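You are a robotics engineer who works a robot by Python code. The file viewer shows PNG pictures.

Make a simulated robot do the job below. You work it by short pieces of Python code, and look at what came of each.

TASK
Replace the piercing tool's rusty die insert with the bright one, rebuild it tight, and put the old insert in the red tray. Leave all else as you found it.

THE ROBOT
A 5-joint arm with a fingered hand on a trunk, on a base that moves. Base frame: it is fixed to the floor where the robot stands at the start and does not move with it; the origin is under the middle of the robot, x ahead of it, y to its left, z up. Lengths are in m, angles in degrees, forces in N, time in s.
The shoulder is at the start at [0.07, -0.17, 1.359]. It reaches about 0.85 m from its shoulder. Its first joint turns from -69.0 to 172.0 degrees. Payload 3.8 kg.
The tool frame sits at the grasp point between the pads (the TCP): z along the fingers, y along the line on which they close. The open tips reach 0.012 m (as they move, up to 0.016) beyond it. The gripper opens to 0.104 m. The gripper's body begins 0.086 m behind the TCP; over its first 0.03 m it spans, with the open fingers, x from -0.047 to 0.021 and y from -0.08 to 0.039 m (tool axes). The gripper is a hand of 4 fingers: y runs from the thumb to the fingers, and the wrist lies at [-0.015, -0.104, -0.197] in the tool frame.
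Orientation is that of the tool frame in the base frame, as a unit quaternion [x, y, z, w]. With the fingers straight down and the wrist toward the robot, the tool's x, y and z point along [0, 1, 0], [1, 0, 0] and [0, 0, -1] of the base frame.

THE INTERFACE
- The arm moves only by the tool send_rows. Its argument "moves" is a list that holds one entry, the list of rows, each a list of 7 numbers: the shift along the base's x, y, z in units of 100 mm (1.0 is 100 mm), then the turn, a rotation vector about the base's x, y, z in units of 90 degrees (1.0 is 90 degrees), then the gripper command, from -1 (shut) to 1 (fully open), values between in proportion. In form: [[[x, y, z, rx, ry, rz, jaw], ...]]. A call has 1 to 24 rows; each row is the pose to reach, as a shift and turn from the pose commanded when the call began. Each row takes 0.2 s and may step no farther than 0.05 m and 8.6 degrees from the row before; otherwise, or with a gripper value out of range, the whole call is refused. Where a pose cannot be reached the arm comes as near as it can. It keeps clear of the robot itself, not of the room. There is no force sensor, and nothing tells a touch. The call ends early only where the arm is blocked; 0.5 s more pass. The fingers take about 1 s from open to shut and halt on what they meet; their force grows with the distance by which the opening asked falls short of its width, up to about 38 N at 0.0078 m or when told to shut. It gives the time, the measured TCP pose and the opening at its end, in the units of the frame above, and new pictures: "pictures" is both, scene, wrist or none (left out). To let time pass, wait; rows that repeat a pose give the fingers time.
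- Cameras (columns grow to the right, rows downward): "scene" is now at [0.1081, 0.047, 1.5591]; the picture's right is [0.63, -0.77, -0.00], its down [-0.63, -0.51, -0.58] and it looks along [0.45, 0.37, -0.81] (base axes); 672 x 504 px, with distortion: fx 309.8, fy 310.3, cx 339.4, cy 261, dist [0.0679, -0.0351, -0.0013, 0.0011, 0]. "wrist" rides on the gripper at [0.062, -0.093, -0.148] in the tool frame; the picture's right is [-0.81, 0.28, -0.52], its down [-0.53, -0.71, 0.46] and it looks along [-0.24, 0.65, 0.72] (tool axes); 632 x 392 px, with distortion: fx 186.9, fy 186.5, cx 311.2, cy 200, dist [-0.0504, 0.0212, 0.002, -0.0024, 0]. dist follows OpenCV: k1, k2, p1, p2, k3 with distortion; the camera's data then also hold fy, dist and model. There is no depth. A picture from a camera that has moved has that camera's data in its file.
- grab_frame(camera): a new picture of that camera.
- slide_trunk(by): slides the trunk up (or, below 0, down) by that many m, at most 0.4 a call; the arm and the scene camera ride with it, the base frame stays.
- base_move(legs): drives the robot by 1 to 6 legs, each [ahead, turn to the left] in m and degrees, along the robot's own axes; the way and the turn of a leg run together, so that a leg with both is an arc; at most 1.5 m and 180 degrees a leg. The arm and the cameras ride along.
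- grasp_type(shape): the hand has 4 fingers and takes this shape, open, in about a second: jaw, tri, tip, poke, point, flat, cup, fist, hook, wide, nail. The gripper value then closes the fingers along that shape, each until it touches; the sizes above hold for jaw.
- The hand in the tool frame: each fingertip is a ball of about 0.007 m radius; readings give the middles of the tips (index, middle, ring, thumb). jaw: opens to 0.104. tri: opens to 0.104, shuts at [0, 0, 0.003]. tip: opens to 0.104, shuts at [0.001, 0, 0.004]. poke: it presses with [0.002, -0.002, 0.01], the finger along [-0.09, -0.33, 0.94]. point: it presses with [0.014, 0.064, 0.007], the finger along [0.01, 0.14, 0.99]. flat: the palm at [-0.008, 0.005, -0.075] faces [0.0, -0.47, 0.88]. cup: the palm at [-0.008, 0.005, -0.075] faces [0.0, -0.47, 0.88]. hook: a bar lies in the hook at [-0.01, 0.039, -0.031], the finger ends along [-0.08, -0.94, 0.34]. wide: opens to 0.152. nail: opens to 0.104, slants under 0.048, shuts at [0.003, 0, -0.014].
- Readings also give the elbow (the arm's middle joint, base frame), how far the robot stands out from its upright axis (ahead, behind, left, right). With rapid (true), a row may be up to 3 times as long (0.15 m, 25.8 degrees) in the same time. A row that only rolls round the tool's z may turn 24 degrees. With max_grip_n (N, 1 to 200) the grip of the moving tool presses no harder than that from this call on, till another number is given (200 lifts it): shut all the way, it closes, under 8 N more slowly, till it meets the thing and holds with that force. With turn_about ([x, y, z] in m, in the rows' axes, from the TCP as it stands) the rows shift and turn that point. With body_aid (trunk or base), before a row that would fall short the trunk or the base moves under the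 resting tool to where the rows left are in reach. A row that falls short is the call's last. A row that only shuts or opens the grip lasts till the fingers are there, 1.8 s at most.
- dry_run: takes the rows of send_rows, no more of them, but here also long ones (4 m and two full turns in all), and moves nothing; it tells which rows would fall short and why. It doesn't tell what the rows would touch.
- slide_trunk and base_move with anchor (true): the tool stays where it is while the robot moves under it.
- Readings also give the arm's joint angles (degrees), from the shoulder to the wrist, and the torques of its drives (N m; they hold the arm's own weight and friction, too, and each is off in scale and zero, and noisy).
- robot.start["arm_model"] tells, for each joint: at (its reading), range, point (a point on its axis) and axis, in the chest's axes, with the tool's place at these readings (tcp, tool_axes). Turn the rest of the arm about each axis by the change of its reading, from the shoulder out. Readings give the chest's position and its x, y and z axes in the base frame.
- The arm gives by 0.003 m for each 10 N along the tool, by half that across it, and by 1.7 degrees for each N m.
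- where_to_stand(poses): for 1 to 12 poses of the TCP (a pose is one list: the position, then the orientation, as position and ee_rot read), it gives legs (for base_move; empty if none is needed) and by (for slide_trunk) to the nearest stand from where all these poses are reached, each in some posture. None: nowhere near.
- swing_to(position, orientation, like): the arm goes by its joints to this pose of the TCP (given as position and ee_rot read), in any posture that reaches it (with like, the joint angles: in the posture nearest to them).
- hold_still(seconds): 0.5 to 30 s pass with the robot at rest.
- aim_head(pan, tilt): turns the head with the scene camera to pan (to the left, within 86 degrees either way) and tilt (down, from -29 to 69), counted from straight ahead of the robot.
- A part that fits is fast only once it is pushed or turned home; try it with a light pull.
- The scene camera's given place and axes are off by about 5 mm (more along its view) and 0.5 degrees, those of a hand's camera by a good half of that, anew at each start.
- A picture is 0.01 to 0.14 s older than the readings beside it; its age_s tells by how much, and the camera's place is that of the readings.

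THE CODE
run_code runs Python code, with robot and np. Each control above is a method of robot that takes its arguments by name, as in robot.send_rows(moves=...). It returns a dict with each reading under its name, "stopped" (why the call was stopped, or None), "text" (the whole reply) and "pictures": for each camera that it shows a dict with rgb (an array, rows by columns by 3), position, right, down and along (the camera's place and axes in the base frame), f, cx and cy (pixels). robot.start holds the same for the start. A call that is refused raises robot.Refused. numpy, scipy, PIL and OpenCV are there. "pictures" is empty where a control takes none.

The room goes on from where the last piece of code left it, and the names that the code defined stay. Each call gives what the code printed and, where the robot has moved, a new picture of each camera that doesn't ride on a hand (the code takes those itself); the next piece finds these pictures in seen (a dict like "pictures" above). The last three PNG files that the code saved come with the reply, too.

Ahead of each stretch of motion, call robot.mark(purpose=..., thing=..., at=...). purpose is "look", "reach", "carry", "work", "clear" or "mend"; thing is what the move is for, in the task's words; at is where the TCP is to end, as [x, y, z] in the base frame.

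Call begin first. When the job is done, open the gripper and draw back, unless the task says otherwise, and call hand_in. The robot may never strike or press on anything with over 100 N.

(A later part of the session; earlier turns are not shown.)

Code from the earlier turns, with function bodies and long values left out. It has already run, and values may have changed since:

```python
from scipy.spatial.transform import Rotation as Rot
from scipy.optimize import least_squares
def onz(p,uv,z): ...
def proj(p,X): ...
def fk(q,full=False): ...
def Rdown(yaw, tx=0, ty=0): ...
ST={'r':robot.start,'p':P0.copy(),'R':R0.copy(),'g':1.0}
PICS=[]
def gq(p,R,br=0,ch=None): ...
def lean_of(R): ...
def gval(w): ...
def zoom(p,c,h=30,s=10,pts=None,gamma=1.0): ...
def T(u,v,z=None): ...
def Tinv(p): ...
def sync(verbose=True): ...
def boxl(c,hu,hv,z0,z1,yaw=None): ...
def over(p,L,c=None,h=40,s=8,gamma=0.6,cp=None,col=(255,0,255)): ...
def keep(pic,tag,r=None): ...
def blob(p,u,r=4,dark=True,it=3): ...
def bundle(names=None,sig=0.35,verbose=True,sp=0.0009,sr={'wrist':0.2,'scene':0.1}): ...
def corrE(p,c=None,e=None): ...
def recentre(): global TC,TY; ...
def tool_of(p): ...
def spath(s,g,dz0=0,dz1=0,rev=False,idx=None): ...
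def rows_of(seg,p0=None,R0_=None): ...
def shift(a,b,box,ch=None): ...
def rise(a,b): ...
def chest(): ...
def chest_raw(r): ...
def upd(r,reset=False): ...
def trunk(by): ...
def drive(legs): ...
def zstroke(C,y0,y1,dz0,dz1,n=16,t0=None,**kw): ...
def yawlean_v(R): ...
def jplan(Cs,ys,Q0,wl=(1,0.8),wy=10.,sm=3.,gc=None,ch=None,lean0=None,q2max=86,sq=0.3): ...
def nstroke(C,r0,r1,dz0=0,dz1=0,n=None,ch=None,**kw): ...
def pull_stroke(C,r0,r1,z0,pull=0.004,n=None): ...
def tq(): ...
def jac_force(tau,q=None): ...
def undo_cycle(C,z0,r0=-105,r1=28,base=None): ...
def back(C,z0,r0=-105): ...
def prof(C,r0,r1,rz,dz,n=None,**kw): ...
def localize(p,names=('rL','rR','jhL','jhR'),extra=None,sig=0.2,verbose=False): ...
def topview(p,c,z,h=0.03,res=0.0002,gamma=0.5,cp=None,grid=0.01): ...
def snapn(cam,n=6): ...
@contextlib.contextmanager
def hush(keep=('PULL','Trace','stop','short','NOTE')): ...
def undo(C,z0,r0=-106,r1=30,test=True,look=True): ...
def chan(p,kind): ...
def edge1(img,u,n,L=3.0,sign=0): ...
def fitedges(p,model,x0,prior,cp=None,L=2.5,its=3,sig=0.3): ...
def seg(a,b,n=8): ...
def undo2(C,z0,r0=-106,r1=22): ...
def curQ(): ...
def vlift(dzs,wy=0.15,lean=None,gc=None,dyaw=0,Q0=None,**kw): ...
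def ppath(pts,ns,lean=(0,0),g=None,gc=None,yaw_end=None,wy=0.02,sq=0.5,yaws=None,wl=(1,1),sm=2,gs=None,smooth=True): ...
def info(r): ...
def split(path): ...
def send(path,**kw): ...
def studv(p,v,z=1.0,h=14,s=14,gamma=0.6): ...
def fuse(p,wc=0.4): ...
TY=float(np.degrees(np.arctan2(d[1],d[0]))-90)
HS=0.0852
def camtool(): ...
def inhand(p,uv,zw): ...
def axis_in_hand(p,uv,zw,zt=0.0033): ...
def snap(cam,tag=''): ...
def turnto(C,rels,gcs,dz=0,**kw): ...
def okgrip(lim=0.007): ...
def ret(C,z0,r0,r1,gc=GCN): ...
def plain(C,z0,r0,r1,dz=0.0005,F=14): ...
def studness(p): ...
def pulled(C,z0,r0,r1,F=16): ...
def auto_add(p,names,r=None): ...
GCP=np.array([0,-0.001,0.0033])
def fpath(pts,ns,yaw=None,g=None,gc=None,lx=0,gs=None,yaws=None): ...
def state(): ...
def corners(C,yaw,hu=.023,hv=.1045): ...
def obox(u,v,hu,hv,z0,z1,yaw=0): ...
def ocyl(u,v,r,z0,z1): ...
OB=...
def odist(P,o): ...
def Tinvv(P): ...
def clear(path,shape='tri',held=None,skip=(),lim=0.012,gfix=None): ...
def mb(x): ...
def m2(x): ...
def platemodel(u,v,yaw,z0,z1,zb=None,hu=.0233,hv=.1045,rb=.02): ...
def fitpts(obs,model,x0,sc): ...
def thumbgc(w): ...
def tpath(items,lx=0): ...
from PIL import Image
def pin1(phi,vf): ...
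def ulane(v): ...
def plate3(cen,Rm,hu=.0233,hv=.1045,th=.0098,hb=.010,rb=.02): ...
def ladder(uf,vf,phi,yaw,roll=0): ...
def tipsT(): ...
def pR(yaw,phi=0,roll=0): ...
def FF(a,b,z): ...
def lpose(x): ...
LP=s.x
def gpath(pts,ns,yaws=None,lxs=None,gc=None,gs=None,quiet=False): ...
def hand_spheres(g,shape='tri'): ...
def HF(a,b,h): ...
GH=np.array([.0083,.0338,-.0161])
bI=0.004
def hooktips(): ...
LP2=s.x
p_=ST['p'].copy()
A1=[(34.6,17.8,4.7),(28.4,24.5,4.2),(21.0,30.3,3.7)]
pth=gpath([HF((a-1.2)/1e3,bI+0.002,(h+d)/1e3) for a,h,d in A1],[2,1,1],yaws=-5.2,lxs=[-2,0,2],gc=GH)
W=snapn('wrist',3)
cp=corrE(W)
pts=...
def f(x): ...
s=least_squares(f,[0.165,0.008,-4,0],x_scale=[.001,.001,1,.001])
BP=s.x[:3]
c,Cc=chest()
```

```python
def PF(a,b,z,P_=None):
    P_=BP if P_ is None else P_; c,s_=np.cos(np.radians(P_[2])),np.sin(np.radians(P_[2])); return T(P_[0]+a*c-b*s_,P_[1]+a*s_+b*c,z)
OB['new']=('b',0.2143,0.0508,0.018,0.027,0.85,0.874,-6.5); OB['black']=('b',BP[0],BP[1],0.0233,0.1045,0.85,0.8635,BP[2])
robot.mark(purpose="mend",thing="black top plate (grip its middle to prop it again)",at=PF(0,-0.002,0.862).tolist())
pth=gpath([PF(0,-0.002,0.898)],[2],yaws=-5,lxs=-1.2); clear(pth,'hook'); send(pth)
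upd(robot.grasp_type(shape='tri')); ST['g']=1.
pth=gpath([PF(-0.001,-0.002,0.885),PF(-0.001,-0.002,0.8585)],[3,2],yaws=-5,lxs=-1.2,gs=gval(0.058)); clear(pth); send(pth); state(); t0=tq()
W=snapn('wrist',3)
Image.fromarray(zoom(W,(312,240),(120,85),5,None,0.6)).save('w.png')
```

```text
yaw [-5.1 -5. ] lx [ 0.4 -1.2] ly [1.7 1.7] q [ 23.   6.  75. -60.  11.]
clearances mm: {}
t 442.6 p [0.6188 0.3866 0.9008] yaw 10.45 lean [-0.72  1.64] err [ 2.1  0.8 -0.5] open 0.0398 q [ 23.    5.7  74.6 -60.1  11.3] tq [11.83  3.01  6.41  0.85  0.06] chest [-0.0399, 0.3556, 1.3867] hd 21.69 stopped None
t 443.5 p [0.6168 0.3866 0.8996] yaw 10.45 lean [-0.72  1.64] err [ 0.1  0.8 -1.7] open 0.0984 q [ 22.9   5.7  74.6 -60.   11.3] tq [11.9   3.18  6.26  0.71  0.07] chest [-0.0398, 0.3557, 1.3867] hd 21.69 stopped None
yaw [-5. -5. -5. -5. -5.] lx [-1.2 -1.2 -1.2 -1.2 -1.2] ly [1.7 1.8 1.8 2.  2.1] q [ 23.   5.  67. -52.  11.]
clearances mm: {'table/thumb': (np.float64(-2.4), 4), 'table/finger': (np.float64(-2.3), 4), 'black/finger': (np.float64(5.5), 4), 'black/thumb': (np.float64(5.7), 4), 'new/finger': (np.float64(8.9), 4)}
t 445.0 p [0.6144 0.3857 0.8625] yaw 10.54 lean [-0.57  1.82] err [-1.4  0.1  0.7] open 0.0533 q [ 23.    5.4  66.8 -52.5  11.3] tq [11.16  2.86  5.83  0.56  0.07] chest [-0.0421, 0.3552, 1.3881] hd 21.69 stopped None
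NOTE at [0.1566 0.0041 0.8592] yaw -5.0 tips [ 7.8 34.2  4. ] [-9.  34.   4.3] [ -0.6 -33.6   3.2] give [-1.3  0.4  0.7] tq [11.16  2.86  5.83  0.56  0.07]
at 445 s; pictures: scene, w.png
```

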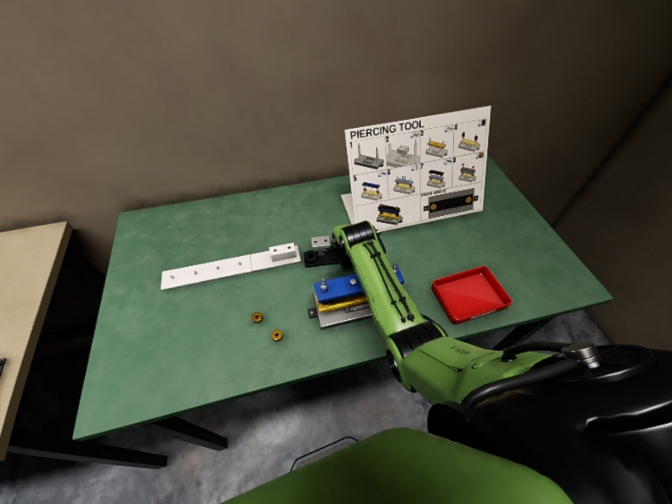

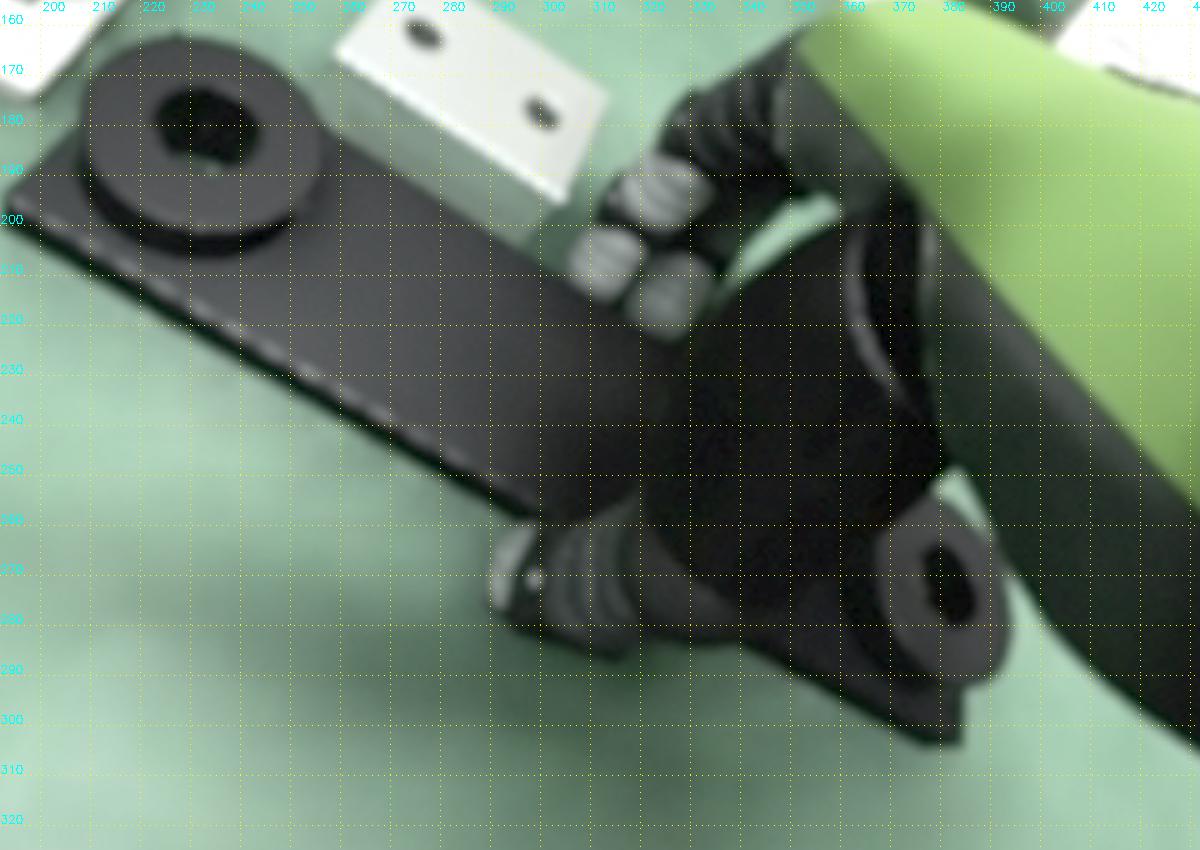

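```python
send([(ST['p'],ST['R'],-1.)]*3,max_grip_n=20); state()
robot.mark(purpose="mend",thing="black top plate (lean its far edge on the insert)",at=PF(0.026,-0.002,0.877).tolist())
del OB['black']
pth=gpath([PF(-0.001,-0.002,0.866),PF(0.0,-0.002,0.882),PF(0.0255,-0.002,0.8825),PF(0.026,-0.002,0.8745)],[2,2,3,2],yaws=[-5,-5,-4.5,-4.5],lxs=[-1.2,-3,-15,-15])
clear(pth,gfix=gval(0.046),lim=0.02); send(pth); state(); print(ST['r']['opening'],jac_force(tq()-t0))
W=snapn('wrist',3)
Image.fromarray(zoom(W,(312,240),(120,85),5,None,0.6)).save('w.png')
```

```text
t 446.5 p [0.6146 0.3862 0.8622] yaw 10.54 lean [-0.49  1.75] err [-1.2  0.6  0.4] open 0.0426 q [ 23.    5.4  66.8 -52.6  11.2] tq [10.67  2.51  5.64  0.46  0.02] chest [-0.0415, 0.3553, 1.3876] hd 21.69 stopped None
NOTE at [0.157  0.0046 0.8589] yaw -5.0 tips [ 8.7 28.9  3.2] [-9.6 28.3  2.5] [  0.4 -28.5   2.9] give [-1.   0.9  0.4] tq [10.67  2.51  5.64  0.46  0.02]
yaw [-5.  -5.  -5.  -5.  -4.8 -4.7 -4.5 -4.5 -4.5] lx [ -1.2  -1.2  -2.1  -3.   -7.  -11.  -15.  -15.  -15. ] ly [2.  2.  2.1 2.2 2.8 3.4 3.9 4.  4. ] q [ 19.   6.  69. -36.  12.]
clearances mm: {'table/finger': (np.float64(-0.5), 0), 'table/thumb': (np.float64(-0.4), 0), 'new/finger': (np.float64(9.0), 1)}
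t 448.6 p [0.6423 0.3885 0.8797] yaw 10.95 lean [-14.92   3.96] err [ 0.7 -1.2  1.8] open 0.0403 q [ 19.5   6.2  69.2 -37.   12.3] tq [15.01  1.79  8.44  1.94  0.2 ] chest [-0.0393, 0.355, 1.387] hd 21.68 stopped None
NOTE at [ 0.1851 -0.0006  0.8763] yaw -4.6 tips [ 8.2 28.2  4.2] [-10.1  27.    3.1] [  0.4 -29.7   3. ] give [ 0.3 -1.4  1.8] tq [15.01  1.79  8.44  1.94  0.2 ]
0.0403 [3.2588 3.0369 3.7634]
at 449 s; pictures: scene, w.png
```

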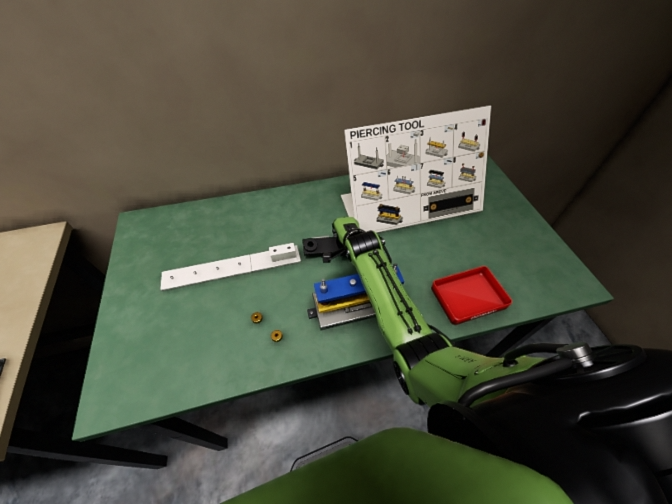

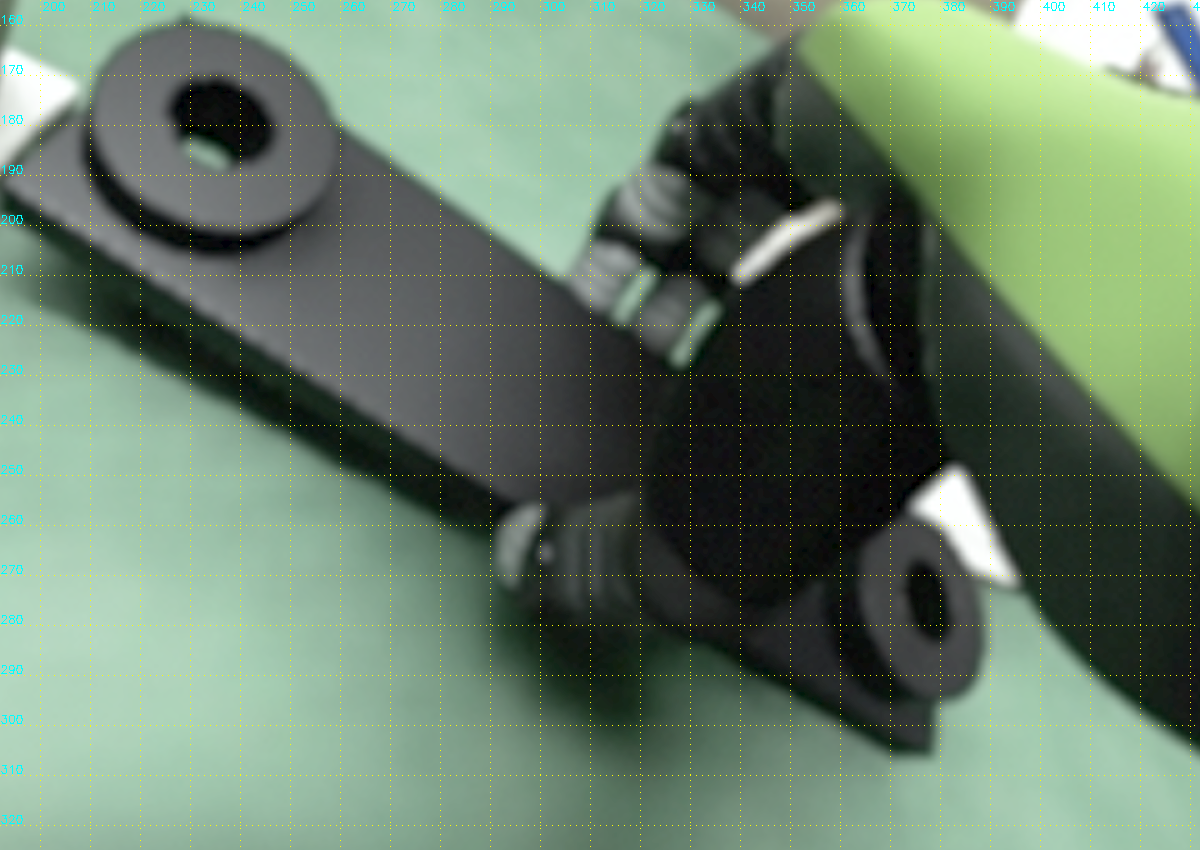

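```python
send([(ST['p'],ST['R'],gval(w)) for w in (0.043,0.047,0.052,0.058,0.062)]); state()
W=snapn('wrist',3)
Image.fromarray(zoom(W,(300,240),(130,90),5,None,0.6)).save('w.png')
```

```text
t 450.4 p [0.6422 0.3897 0.8768] yaw 10.87 lean [-14.66   3.91] err [ 0.6 -0.  -1.1] open 0.061 q [ 19.6   6.2  68.4 -36.6  12.2] tq [11.18  3.41  6.42  0.94  0.1 ] chest [-0.0407, 0.3543, 1.3867] hd 21.69 stopped None
NOTE at [0.1853 0.0006 0.8734] yaw -4.6 tips [ 7.  38.2  4.1] [-9.4 36.9  4.3] [ -0.7 -38.3   3.4] give [ 0.6 -0.2 -1.1] tq [11.18  3.41  6.42  0.94  0.1 ]
at 450 s; pictures: scene, w.png
```

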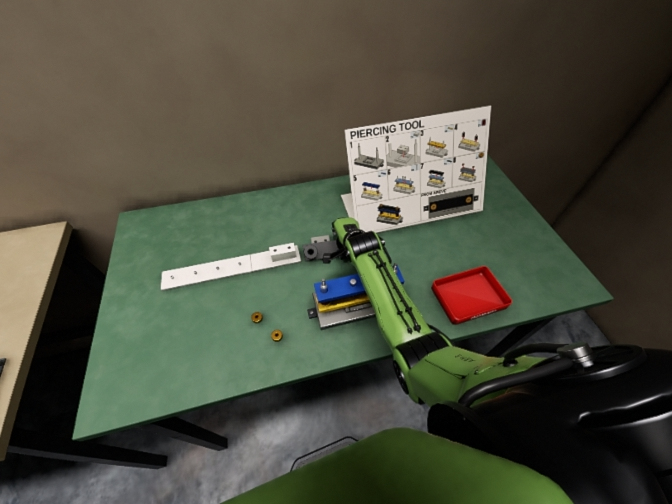

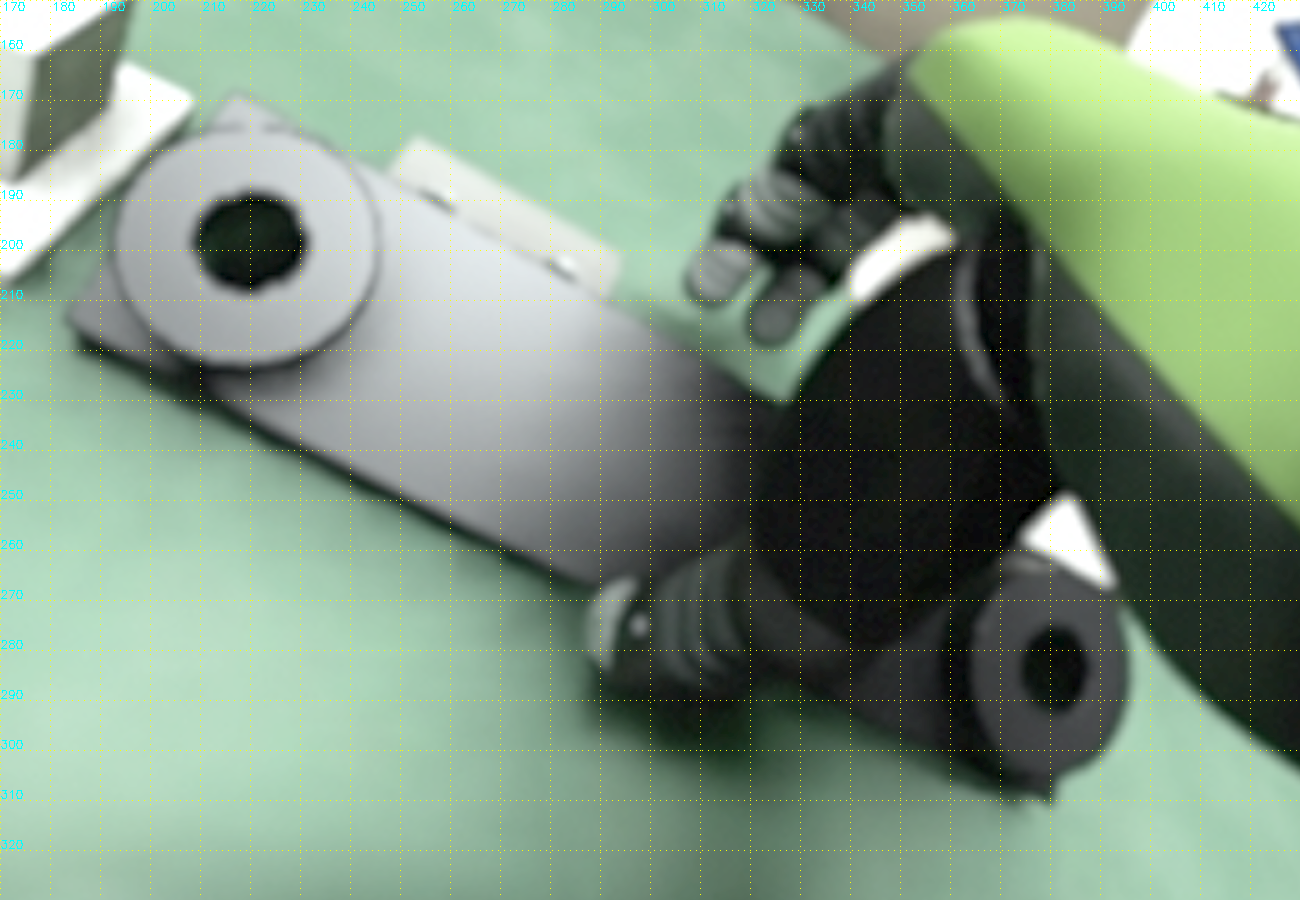

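```python
cp=corrE(W)
pts={'hL':((219.8,198.2),(0,HS,.0198)),'hR':((381.0,283.7),(0,-HS,.0198)),'nr':((380.5,311),(-.0233,-.1045,.0098)),'nl':((182.5,214.3),(-.0233,.1045,.0098)),'fl':((217,167.5),(.0233,.1045,.0098))}
def f(x):
    c,Rm=lpose(x); return np.r_[np.concatenate([proj(cp,c+Rm@np.array(l))[0]-u for u,l in pts.values()]),x[4]/0.002]
s=least_squares(f,[0.162,0.004,-5,35,0],x_scale=[.001,.001,1,1,.001]); print(s.x,s.fun.round(1)); LP=s.x
print([Tinv(onz(cp,uv,0.8735)).round(4) for uv in [(253,177),(294.5,201.5)]])
Image.fromarray(over(W,plate3(*lpose(LP))+boxl(T(0.2143,0.0508),.0177,.027,.8535,.8735,TY-6.5),c=(295,240),h=(120,85),s=5,gamma=0.5,cp=cp)).save('w.png')
t0=tq(); hooktips()
```

```text
[ 0.1621  0.0038 -4.0377 36.9136 -0.0005] [ 0.1  0.5 -0.3  0.1  0.6 -0.1  0.2 -0.7 -0.6  0.1 -0.3]
[array([0.2338, 0.077 , 0.8735]), array([0.2292, 0.0238, 0.8735])]
tips a,b,h [[61.5, 5.1, 29.5], [60.4, -11.2, 27.9], [2.9, -30.3, 73.2], [-12.6, -1.9, 10.3]] 
in hand [[7.0, 38.2, 4.1], [-9.4, 36.9, 4.3], [-25.0, -7.0, -55.3], [-0.7, -38.3, 3.4]] F [0. 0. 0.]
at 450 s; pictures: w.png
```

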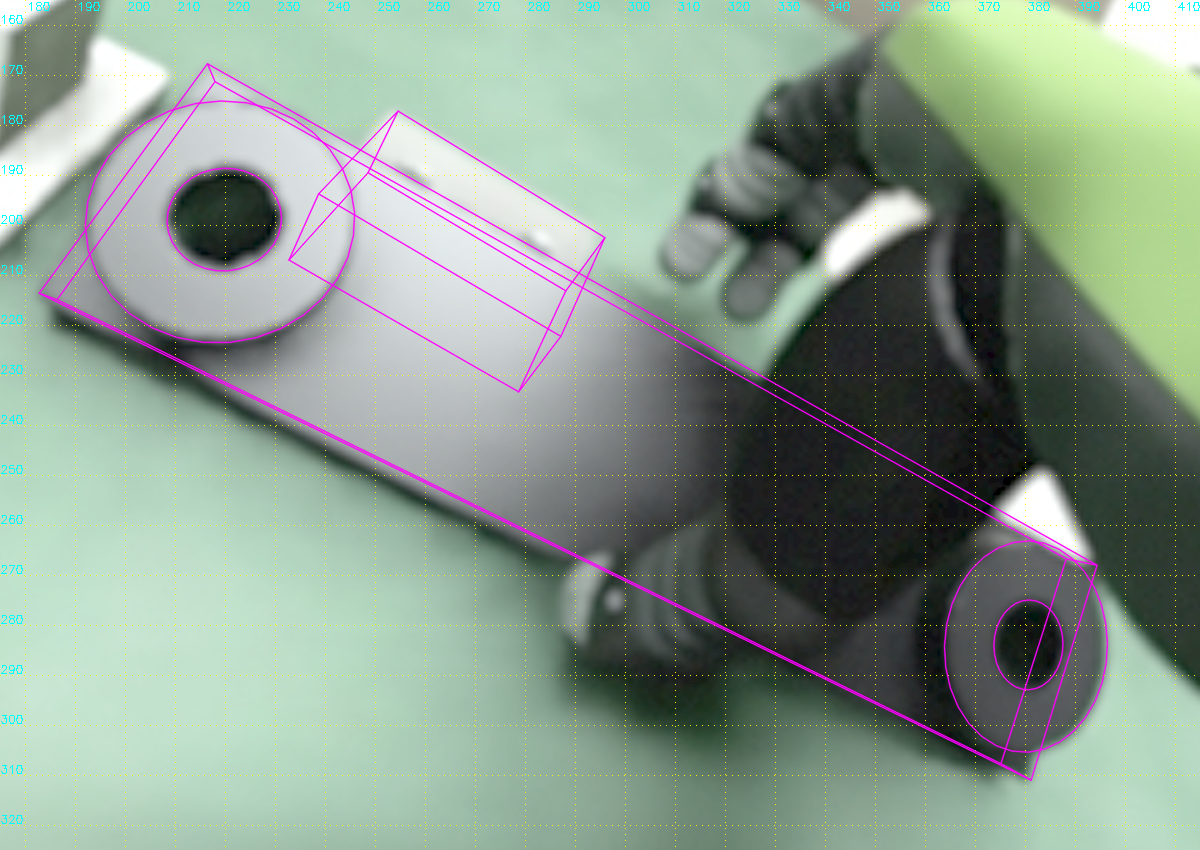

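```python
L_=[k for k,v in globals().items() if isinstance(v,list) and len(v)>100 and isinstance(v[0],dict)]; print(L_)
PICS_=globals()[L_[0]]
for p in PICS_[-14:]: print(p['i'],p['cam'],Tinv(p['tcp'][0]).round(4))
```

```text
['PICS']
128 scene [0.1502 0.0998 0.9553]
129 wrist [0.1136 0.1612 0.8685]
130 wrist [0.2158 0.0512 0.8678]
131 wrist [0.1417 0.0219 0.8636]
132 wrist [0.1442 0.0102 0.8844]
133 wrist [0.179  0.0012 0.8781]
134 wrist [0.1789 0.0018 0.8771]
135 wrist [0.2006 0.0028 0.9267]
136 scene [0.2006 0.0028 0.9267]
137 wrist [0.161  0.0051 0.8472]
138 wrist [0.1391 0.0054 0.8709]
139 wrist [0.1576 0.004  0.8625]
140 wrist [ 0.1852 -0.0008  0.8797]
141 wrist [0.1855 0.0004 0.8768]
at 450 s; pictures: none, as the robot has not moved
```

```python
p=PICS[135]
Image.fromarray(over(p,plate3(*lpose([0.1553,0.0055,-5.64,32.7,-0.0004]))+boxl(T(0.2125,0.051),.0177,.027,.8535,.8735,TY-5.7),c=(265,275),h=(115,85),s=5,gamma=0.5,cp=corrE(p))).save('w.png')
```

```text
at 450 s; pictures: w.png
```

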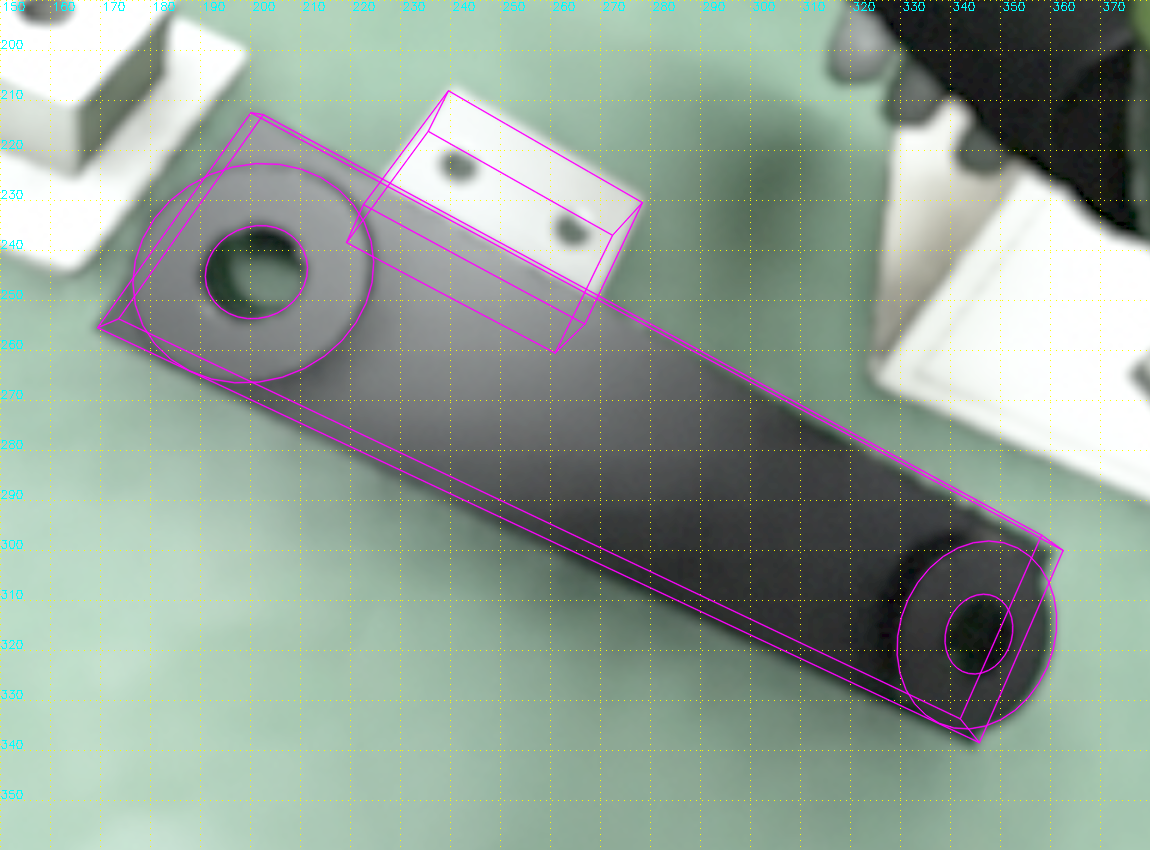

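```python
robot.mark(purpose="mend",thing="black top plate (pinch its raised edge by the thickness)",at=HF(0.0218,-0.002,0.025).tolist())
def platespheres(x):
    c,Rm=lpose(x); return c,Rm
def pclear(path,x,shape='tri',dz=0):
    c,Rm=lpose(x); prev=(ST['p'],ST['R'],ST['g']); out=[]
    for p,R,g in path:
        S,tags=hand_spheres(g,shape); L=(p+[0,0,dz]+S[:,:3]@R.T-c)@Rm-[0,0,.0049]; d=np.abs(L)-[.0233,.1045,.0049]
        D=np.linalg.norm(np.maximum(d,0),axis=1)+np.minimum(d.max(1),0)-S[:,3]
        out.append({t:round(1000*float(D[[i for i,y in enumerate(tags) if y==t]].min()),1) for t in('finger','thumb','curled')})
    print(out)
pth=gpath([HF(0.022,-0.002,0.034),HF(0.024,-0.002,0.06),HF(0.033,-0.002,0.133)],[1,2,5],yaws=[-4.6,-4.5,-4],lxs=[-12,-3,28],gs=[gval(0.066),gval(0.06),gval(0.038)])
clear(pth); pclear(pth,LP)
for dz in (-0.06,-0.08,-0.09,-0.1): pclear(pth[-1:],LP,dz=dz)
```

```text
yaw [-4.6 -4.5 -4.5 -4.4 -4.3 -4.2 -4.1 -4. ] lx [-12.   -7.5  -3.    3.2   9.4  15.6  21.8  28. ] ly [ 3.3  2.2  1.2 -0.1 -1.1 -1.9 -2.4 -2.5] q [ 59.   6.  31. -82.   4.]
clearances mm: {}
[{'finger': 21.6, 'thumb': 14.3, 'curled': 40.3}, {'finger': 27.2, 'thumb': 26.1, 'curled': 53.0}, {'finger': 33.0, 'thumb': 37.5, 'curled': 65.0}, {'finger': 40.4, 'thumb': 49.8, 'curled': 77.9}, {'finger': 48.9, 'thumb': 61.9, 'curled': 90.2}, {'finger': 58.4, 'thumb': 75.4, 'curled': 101.7}, {'finger': 69.1, 'thumb': 89.9, 'curled': 112.6}, {'finger': 80.7, 'thumb': 104.6, 'curled': 122.8}]
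[{'finger': 27.7, 'thumb': 46.7, 'curled': 72.0}]
[{'finger': 15.5, 'thumb': 29.0, 'curled': 58.5}]
[{'finger': 12.2, 'thumb': 21.0, 'curled': 51.9}]
[{'finger': 13.7, 'thumb': 13.0, 'curled': 45.6}]
at 450 s; pictures: none, as the robot has not moved
```

```python
pth=gpath([HF(0.022,-0.002,0.034),HF(0.024,-0.002,0.06),HF(0.033,-0.002,0.131)],[1,2,5],yaws=[-4.6,-4.5,-4.5],lxs=[-12,-3,30],gs=[gval(0.066),gval(0.06),gval(0.038)])
send(pth); trunk(-0.10); t0=tq(); hooktips()
W=snapn('wrist',3)
Image.fromarray(over(W,plate3(*lpose(LP)),c=(295,240),h=(130,95),s=5,gamma=0.5,cp=corrE(W))).save('w.png')
```

```text
yaw [-4.6 -4.5 -4.5 -4.5 -4.5 -4.5 -4.5 -4.5] lx [-12.   -7.5  -3.    3.6  10.2  16.8  23.4  30. ] ly [ 3.3  2.2  1.2 -0.1 -1.1 -1.9 -2.4 -2.1] q [ 65.   6.  19. -77.   4.]
t 452.8 p [0.653  0.392  0.9866] yaw 11.12 lean [30.24 -1.75] err [-1.   0.  -0.3] open 0.0372 q [ 66.3   5.7  15.6 -75.4   4.4] tq [17.66  2.43  5.69  0.2   0.08] chest [-0.0408, 0.3542, 1.3867] hd 21.69 stopped None
t 454.5 p [0.6526 0.3918 0.8857] yaw 11.00 lean [30.35 -2.18] err [-1.4 -0.2 -1.2] open 0.0381 q [ 65.8   5.7  16.6 -75.9   4.4] tq [17.75  1.79  5.4   0.35  0.11] chest [-0.0403, 0.3539, 1.2889] hd 21.69 stopped None
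tips a,b,h [[54.2, 6.4, 15.4], [54.8, -11.5, 16.2], [56.3, -24.8, 84.3], [9.6, -1.5, 42.7]] 
in hand [[8.5, 25.7, 4.1], [-9.4, 26.0, 3.7], [-25.0, -7.0, -55.3], [0.2, -26.5, 3.3]] F [0. 0. 0.]
at 454 s; pictures: scene, w.png
```

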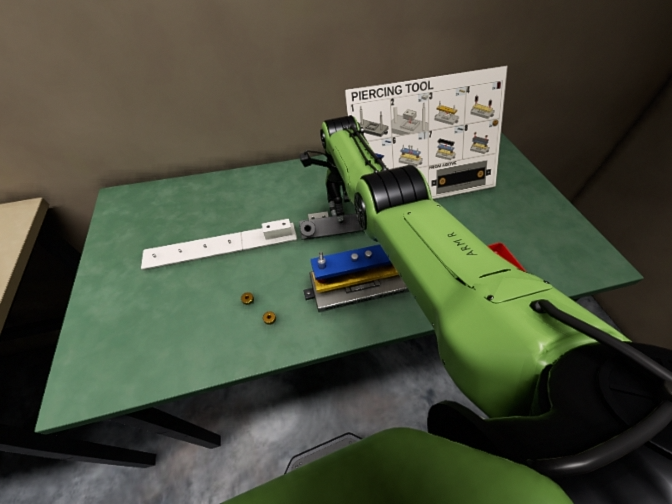

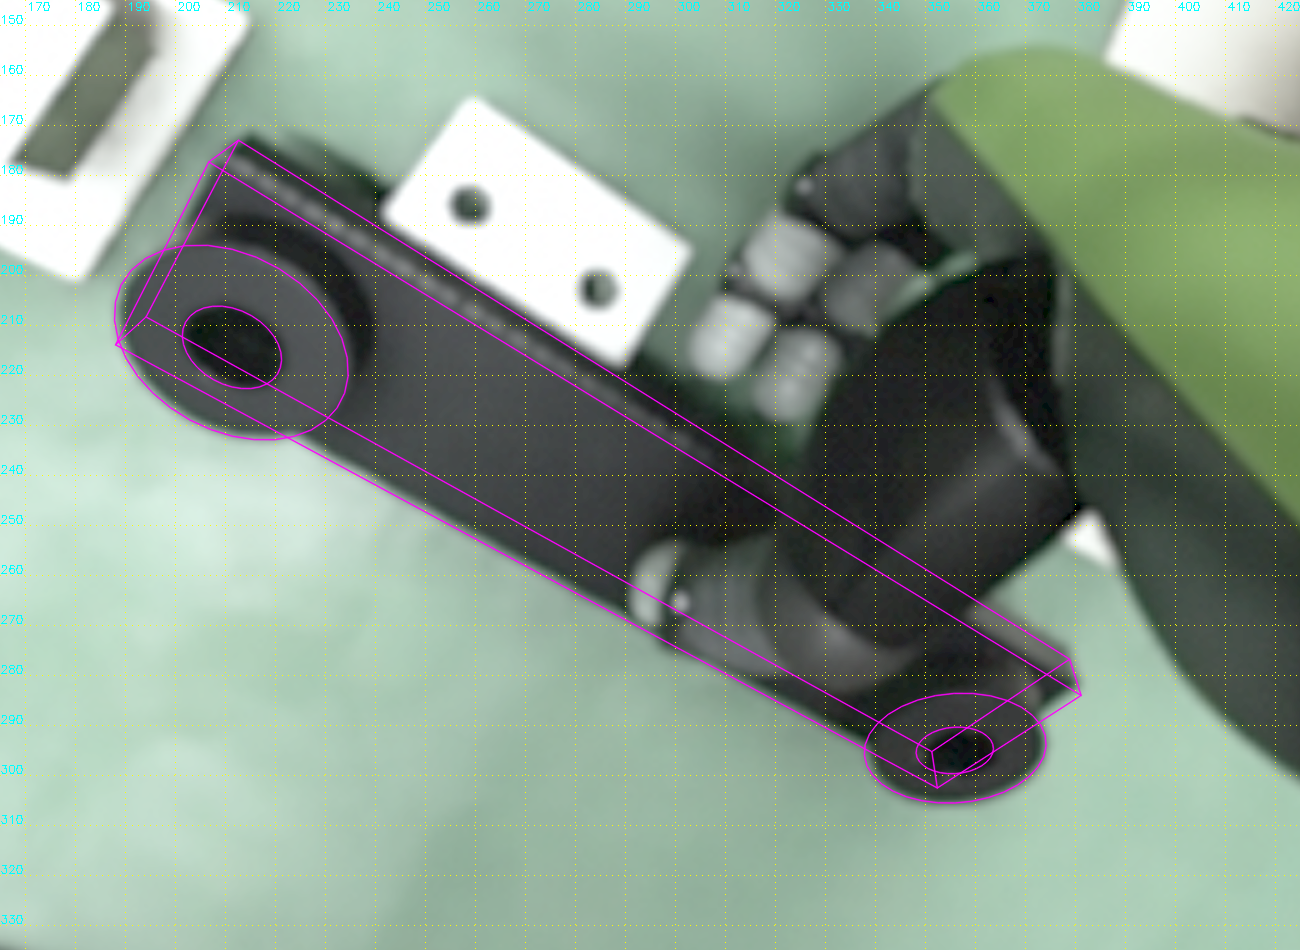

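```python
pth=gpath([HF(0.021,-0.002,0.0238)],[3],yaws=-4.5,lxs=30,gs=gval(0.029)); clear(pth); pclear(pth,LP); send(pth); hooktips()
send([(ST['p'],ST['R'],-1.)]*3,max_grip_n=17); hooktips()
W=snapn('wrist',3)
Image.fromarray(over(W,plate3(*lpose(LP)),c=(295,240),h=(130,95),s=5,gamma=0.5,cp=corrE(W))).save('w.png')
```

```text
yaw [-4.5 -4.5 -4.5] lx [30. 30. 30.] ly [-2.4 -2.6 -2.7] q [ 58.   6.  32. -83.   5.]
clearances mm: {'table/finger': (np.float64(4.6), 2), 'new/finger': (np.float64(7.6), 2)}
[{'finger': 11.0, 'thumb': 10.8, 'curled': 39.6}, {'finger': 8.8, 'thumb': 9.9, 'curled': 35.1}, {'finger': 6.9, 'thumb': 9.0, 'curled': 30.6}]
t 455.5 p [0.6396 0.3877 0.8769] yaw 11.24 lean [30.35 -2.86] err [-2.6 -1.9 -2.8] open 0.0262 q [ 57.5   5.6  32.4 -83.6   4.4] tq [18.34  1.93  6.15  0.18  0.07] chest [-0.04, 0.3538, 1.2888] hd 21.69 stopped None
tips a,b,h [[34.6, 4.5, 10.9], [35.1, -11.7, 13.2], [43.5, -25.0, 77.3], [10.3, -2.6, 29.3]] 
in hand [[8.0, 18.4, 3.3], [-8.3, 17.7, 1.9], [-24.6, -7.4, -56.9], [0.6, -11.8, 0.1]] F [-0.6 -0.4  2.1]
t 458.2 p [0.6397 0.3881 0.8766] yaw 11.18 lean [30.6  -2.77] err [-2.5 -1.5 -3.1] open 0.012 q [ 58.1   5.5  31.1 -83.2   4.4] tq [19.3   3.39  6.8   0.68  0.03] chest [-0.0399, 0.3539, 1.2888] hd 21.69 stopped None
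tips a,b,h [[31.4, 5.4, 11.4], [34.0, -12.4, 12.0], [50.5, -24.9, 82.6], [12.9, -2.9, 25.7]] 
in hand [[8.5, 15.1, 4.3], [-9.3, 17.1, 3.3], [-25.2, -4.6, -65.2], [0.0, -8.1, 1.8]] F [ 2.2 -1.7  2.3]
at 458 s; pictures: scene, w.png
```

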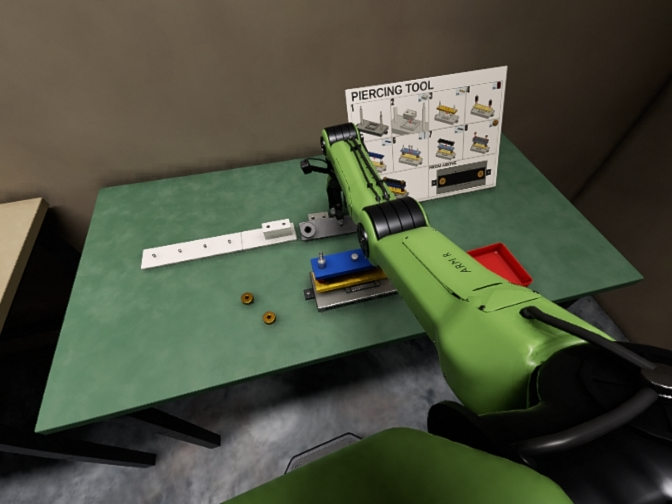

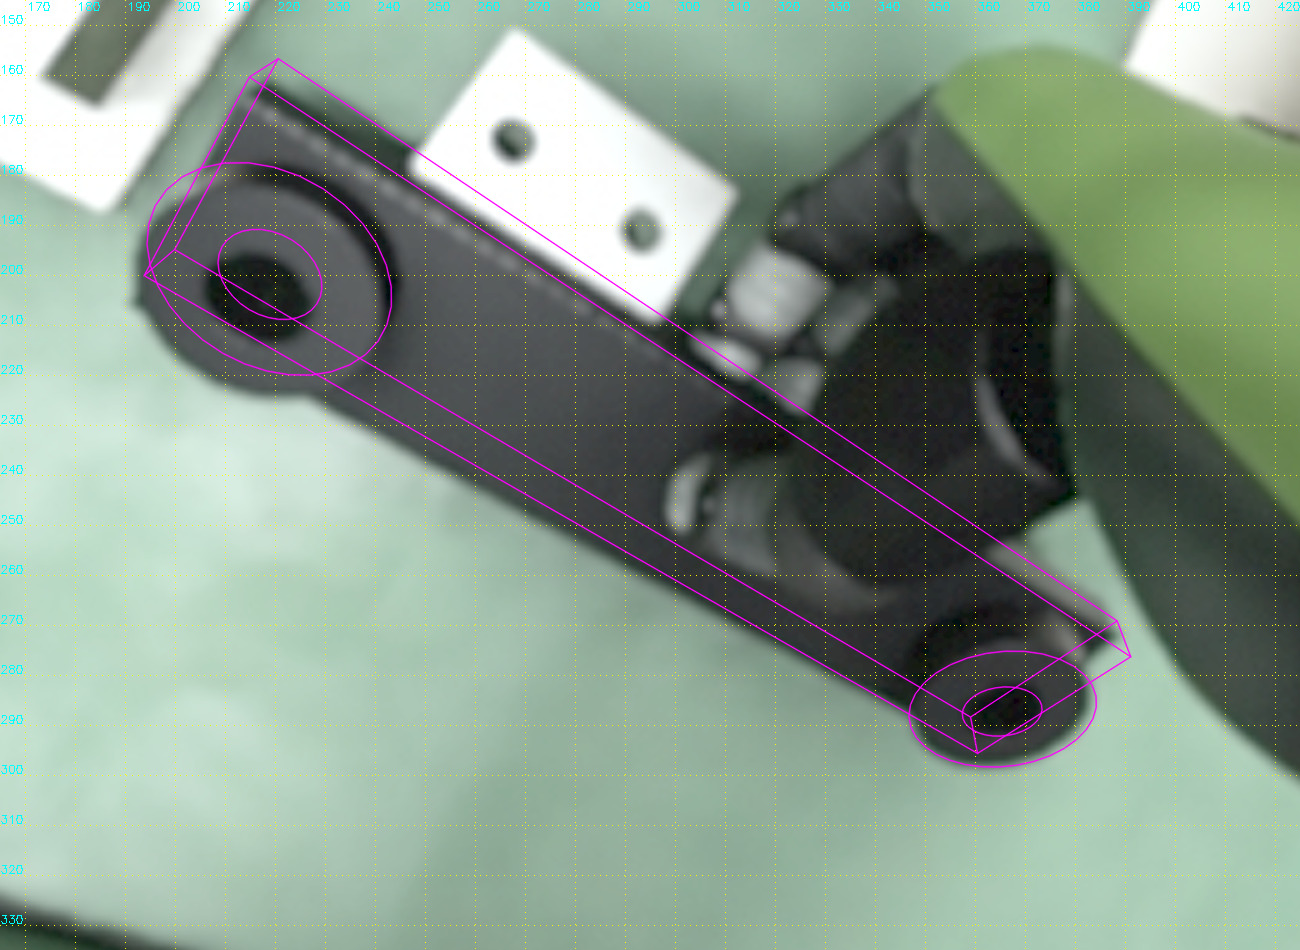

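```python
cp=corrE(W)
pts={'hL':((216.7,204.3),(0,HS,.0198)),'hR':((364.5,287.3),(0,-HS,.0198)),'nl':((191,205.5),(-.0233,.1045,.0098)),'frb':((388,271.5),(.0233,-.1045,0))}
def f(x):
    c,Rm=lpose(x); return np.r_[np.concatenate([proj(cp,c+Rm@np.array(l))[0]-u for u,l in pts.values()]),x[4]/0.002]
s=least_squares(f,LP,x_scale=[.001,.001,1,1,.001]); print(s.x,s.fun.round(1)); LP3=s.x
Image.fromarray(over(W,plate3(*lpose(LP3)),c=(295,240),h=(130,95),s=5,gamma=0.5,cp=cp)).save('w.png')
def armclear(path,r=0.045):
    c,Cc=chest(); best=(1,None,None)
    for k,(p,R,g) in enumerate(path):
        q=gq(p,R)[1]; _,_,pts,axs=fk(q,True); pts=pts@Cc.T+c
        P=Tinvv(pts[2]+(pts[3]-pts[2])*np.linspace(0,1,25)[:,None])
        for n,o in OB.items():
            d=odist(P,o).min()-r
            if d<best[0]: best=(round(d,4),n,k)
    print('forearm',best)
def about(path_angles,piv,axis,lift=0):
    out=[]; g0=ST['p']+ST['R']@GCP; l0=lean_of(ST['R'])[0]
    return [piv+Rot.from_rotvec(np.radians(a)*axis).apply(g0-piv)+[0,0,lift] for a in path_angles],[l0-a for a in path_angles]
piv=T(LP3[0],LP3[1],0.8535)+[0,0,0.003]; ax=-(HF(0,1,0)-HF(0,0,0))
Pp,Lx=about([6,12,18,24,30,36,42],piv,ax); print([Tinv(p).round(4) for p in Pp])
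pth=gpath(Pp,[1]*7,yaws=-4.5,lxs=Lx); clear(pth,gfix=gval(0.012)); armclear(pth)
```

```text
[ 0.1589  0.0034 -3.1757 36.3535 -0.0006] [-0.2  0.4  0.4  1.5  0.2 -0.6 -0.4 -1.4 -0.3]
[array([0.1806, 0.0005, 0.8797]), array([0.1781, 0.0007, 0.8819]), array([0.1753, 0.0009, 0.8838]), array([0.1724, 0.0011, 0.8853]), array([0.1693, 0.0013, 0.8866]), array([0.1661, 0.0015, 0.8875]), array([0.1628, 0.0018, 0.8881])]
yaw [-4.5 -4.5 -4.5 -4.5 -4.5 -4.5 -4.5] lx [ 24.  18.  12.   6.   0.  -6. -12.] ly [-2.6 -2.2 -1.6 -0.8  0.1  1.2  2.4] q [ 19.   7.  94. -64.  12.]
clearances mm: {'new/finger': (np.float64(9.5), 0), 'table/finger': (np.float64(11.2), 0)}
forearm (np.float64(0.0306), 'heads', 6)
at 458 s; pictures: w.png
```

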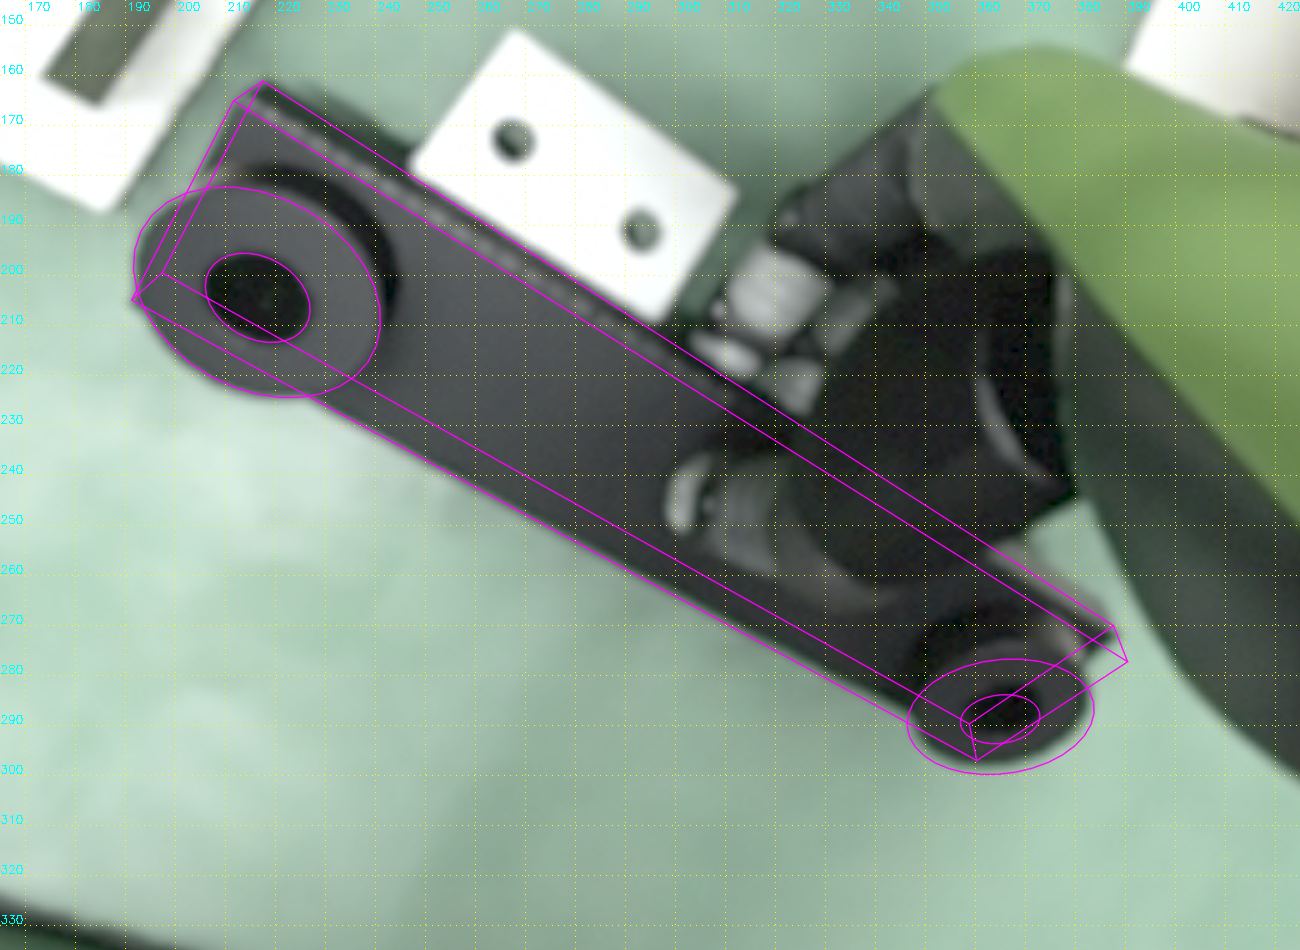

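```python
piv=T(LP3[0]+0.0025,LP3[1],0.8535)+[0,0,0.003]
Pp,Lx=about([3,8,14,20,26,32,38,42,45],piv,ax)
robot.mark(purpose="mend",thing="black top plate (tip it over its long edge)",at=Pp[-1].tolist())
pth=gpath(Pp,[1]*9,yaws=-4.2,lxs=Lx); clear(pth,gfix=gval(0.012)); armclear(pth); send(pth); hooktips()
W=snapn('wrist',3)
LP4=LP3.copy(); LP4[3]=81
Image.fromarray(over(W,plate3(*lpose(LP4)),c=(295,240),h=(130,95),s=5,gamma=0.5,cp=corrE(W))).save('w.png')
```

```text
yaw [-4.2 -4.2 -4.2 -4.2 -4.2 -4.2 -4.2 -4.2 -4.2] lx [ 27.  22.  16.  10.   4.  -2.  -8. -12. -15.] ly [-2.8 -2.6 -2.1 -1.5 -0.7  0.2  1.3  2.1  2.8] q [ 17.   7.  95. -60.  12.]
clearances mm: {'new/finger': (np.float64(9.0), 0), 'table/finger': (np.float64(9.9), 0)}
forearm (np.float64(0.025), 'heads', 8)
t 460.3 p [0.6198 0.3856 0.8879] yaw 11.19 lean [-14.56   2.74] err [ 0.5  0.9 -2.1] open 0.0119 q [ 17.    7.3  94.8 -60.5  12.3] tq [14.16  3.78  8.63  1.98  0.18] chest [-0.0402, 0.3547, 1.2869] hd 21.69 stopped None
tips a,b,h [[15.3, 6.1, 34.5], [15.8, -10.4, 35.6], [-19.9, -29.5, 95.1], [-6.9, -2.1, 30.5]] 
in hand [[7.3, 14.1, 3.9], [-9.1, 14.9, 2.2], [-25.2, -4.6, -65.2], [-0.9, -8.4, 1.8]] F [-0.3 -1.9  4.6]
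at 460 s; pictures: scene, w.png
```

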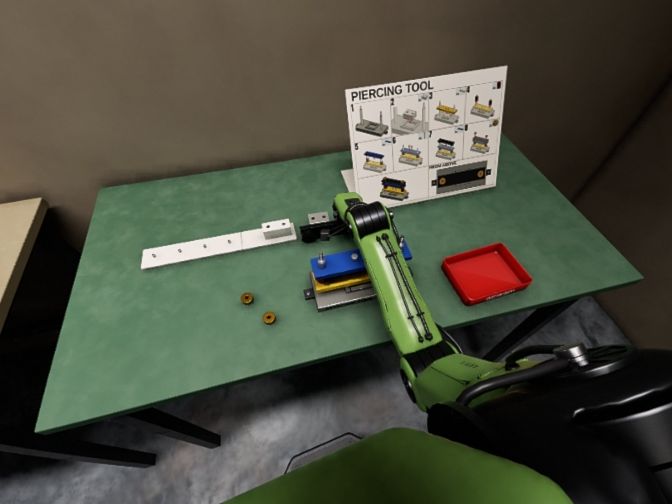

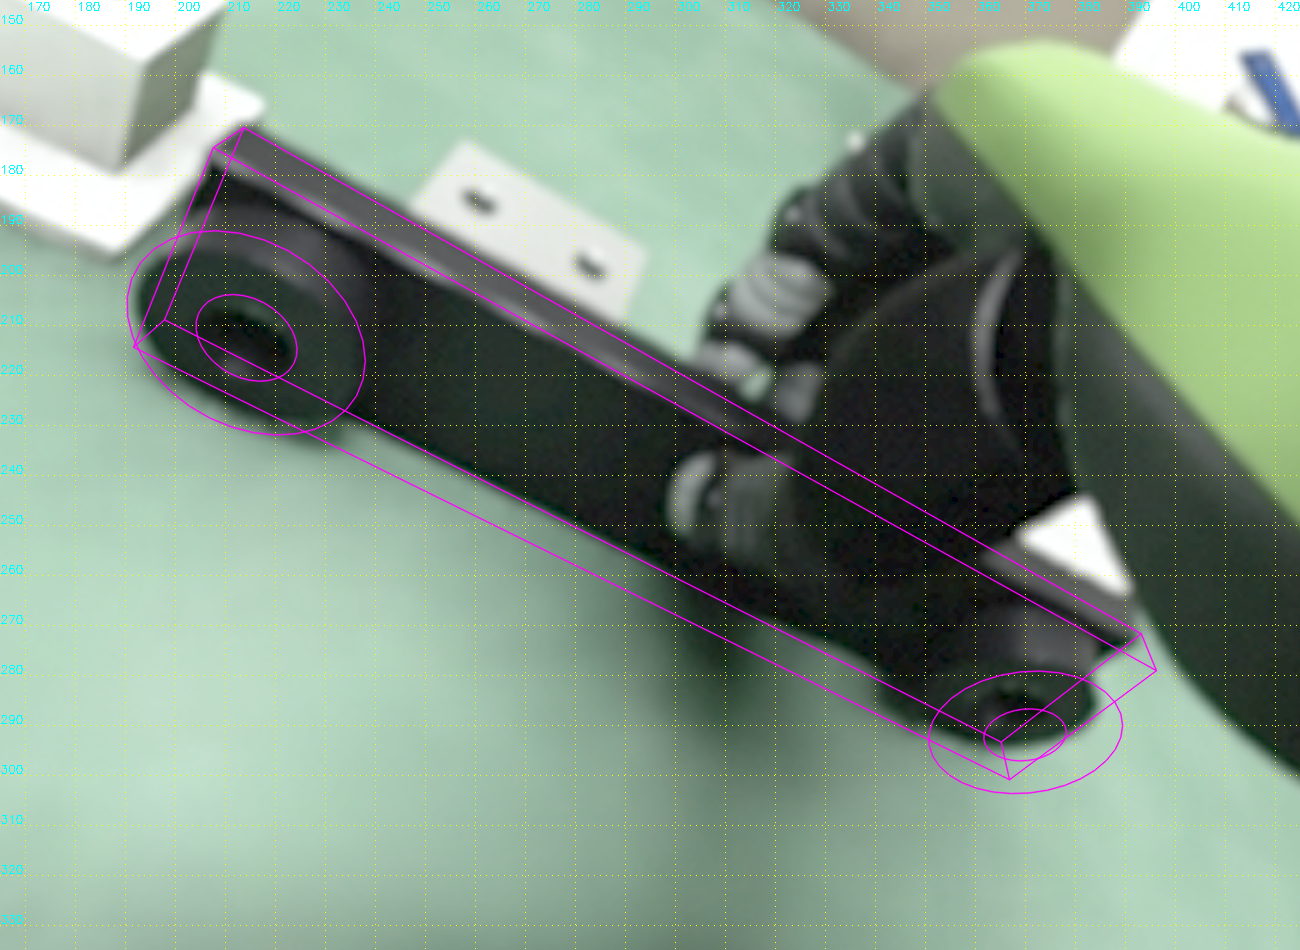

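```python
cp=corrE(W)
pts={'hL':((213.3,212.3),(0,HS,.0198)),'hR':((368,286),(0,-HS,.0198)),'flt':((206.5,176.5),(.0233,.1045,.0098)),'flb':((213,170.5),(.0233,.1045,0))}
def f(x):
    c,Rm=lpose(x); return np.r_[np.concatenate([proj(cp,c+Rm@np.array(l))[0]-u for u,l in pts.values()]),x[4]/0.004]
s=least_squares(f,LP4,x_scale=[.001,.001,1,1,.001]); print(s.x,s.fun.round(1)); LP4=s.x
Image.fromarray(over(W,plate3(*lpose(LP4)),c=(295,240),h=(130,95),s=5,gamma=0.4,cp=cp)).save('w.png')
```

```text
[ 0.1643  0.0038 -1.2272 83.4941 -0.0018] [ 1.1  0.7 -0.3  0.2 -0.2 -1.1 -0.7  0.3 -0.4]
at 460 s; pictures: w.png
```

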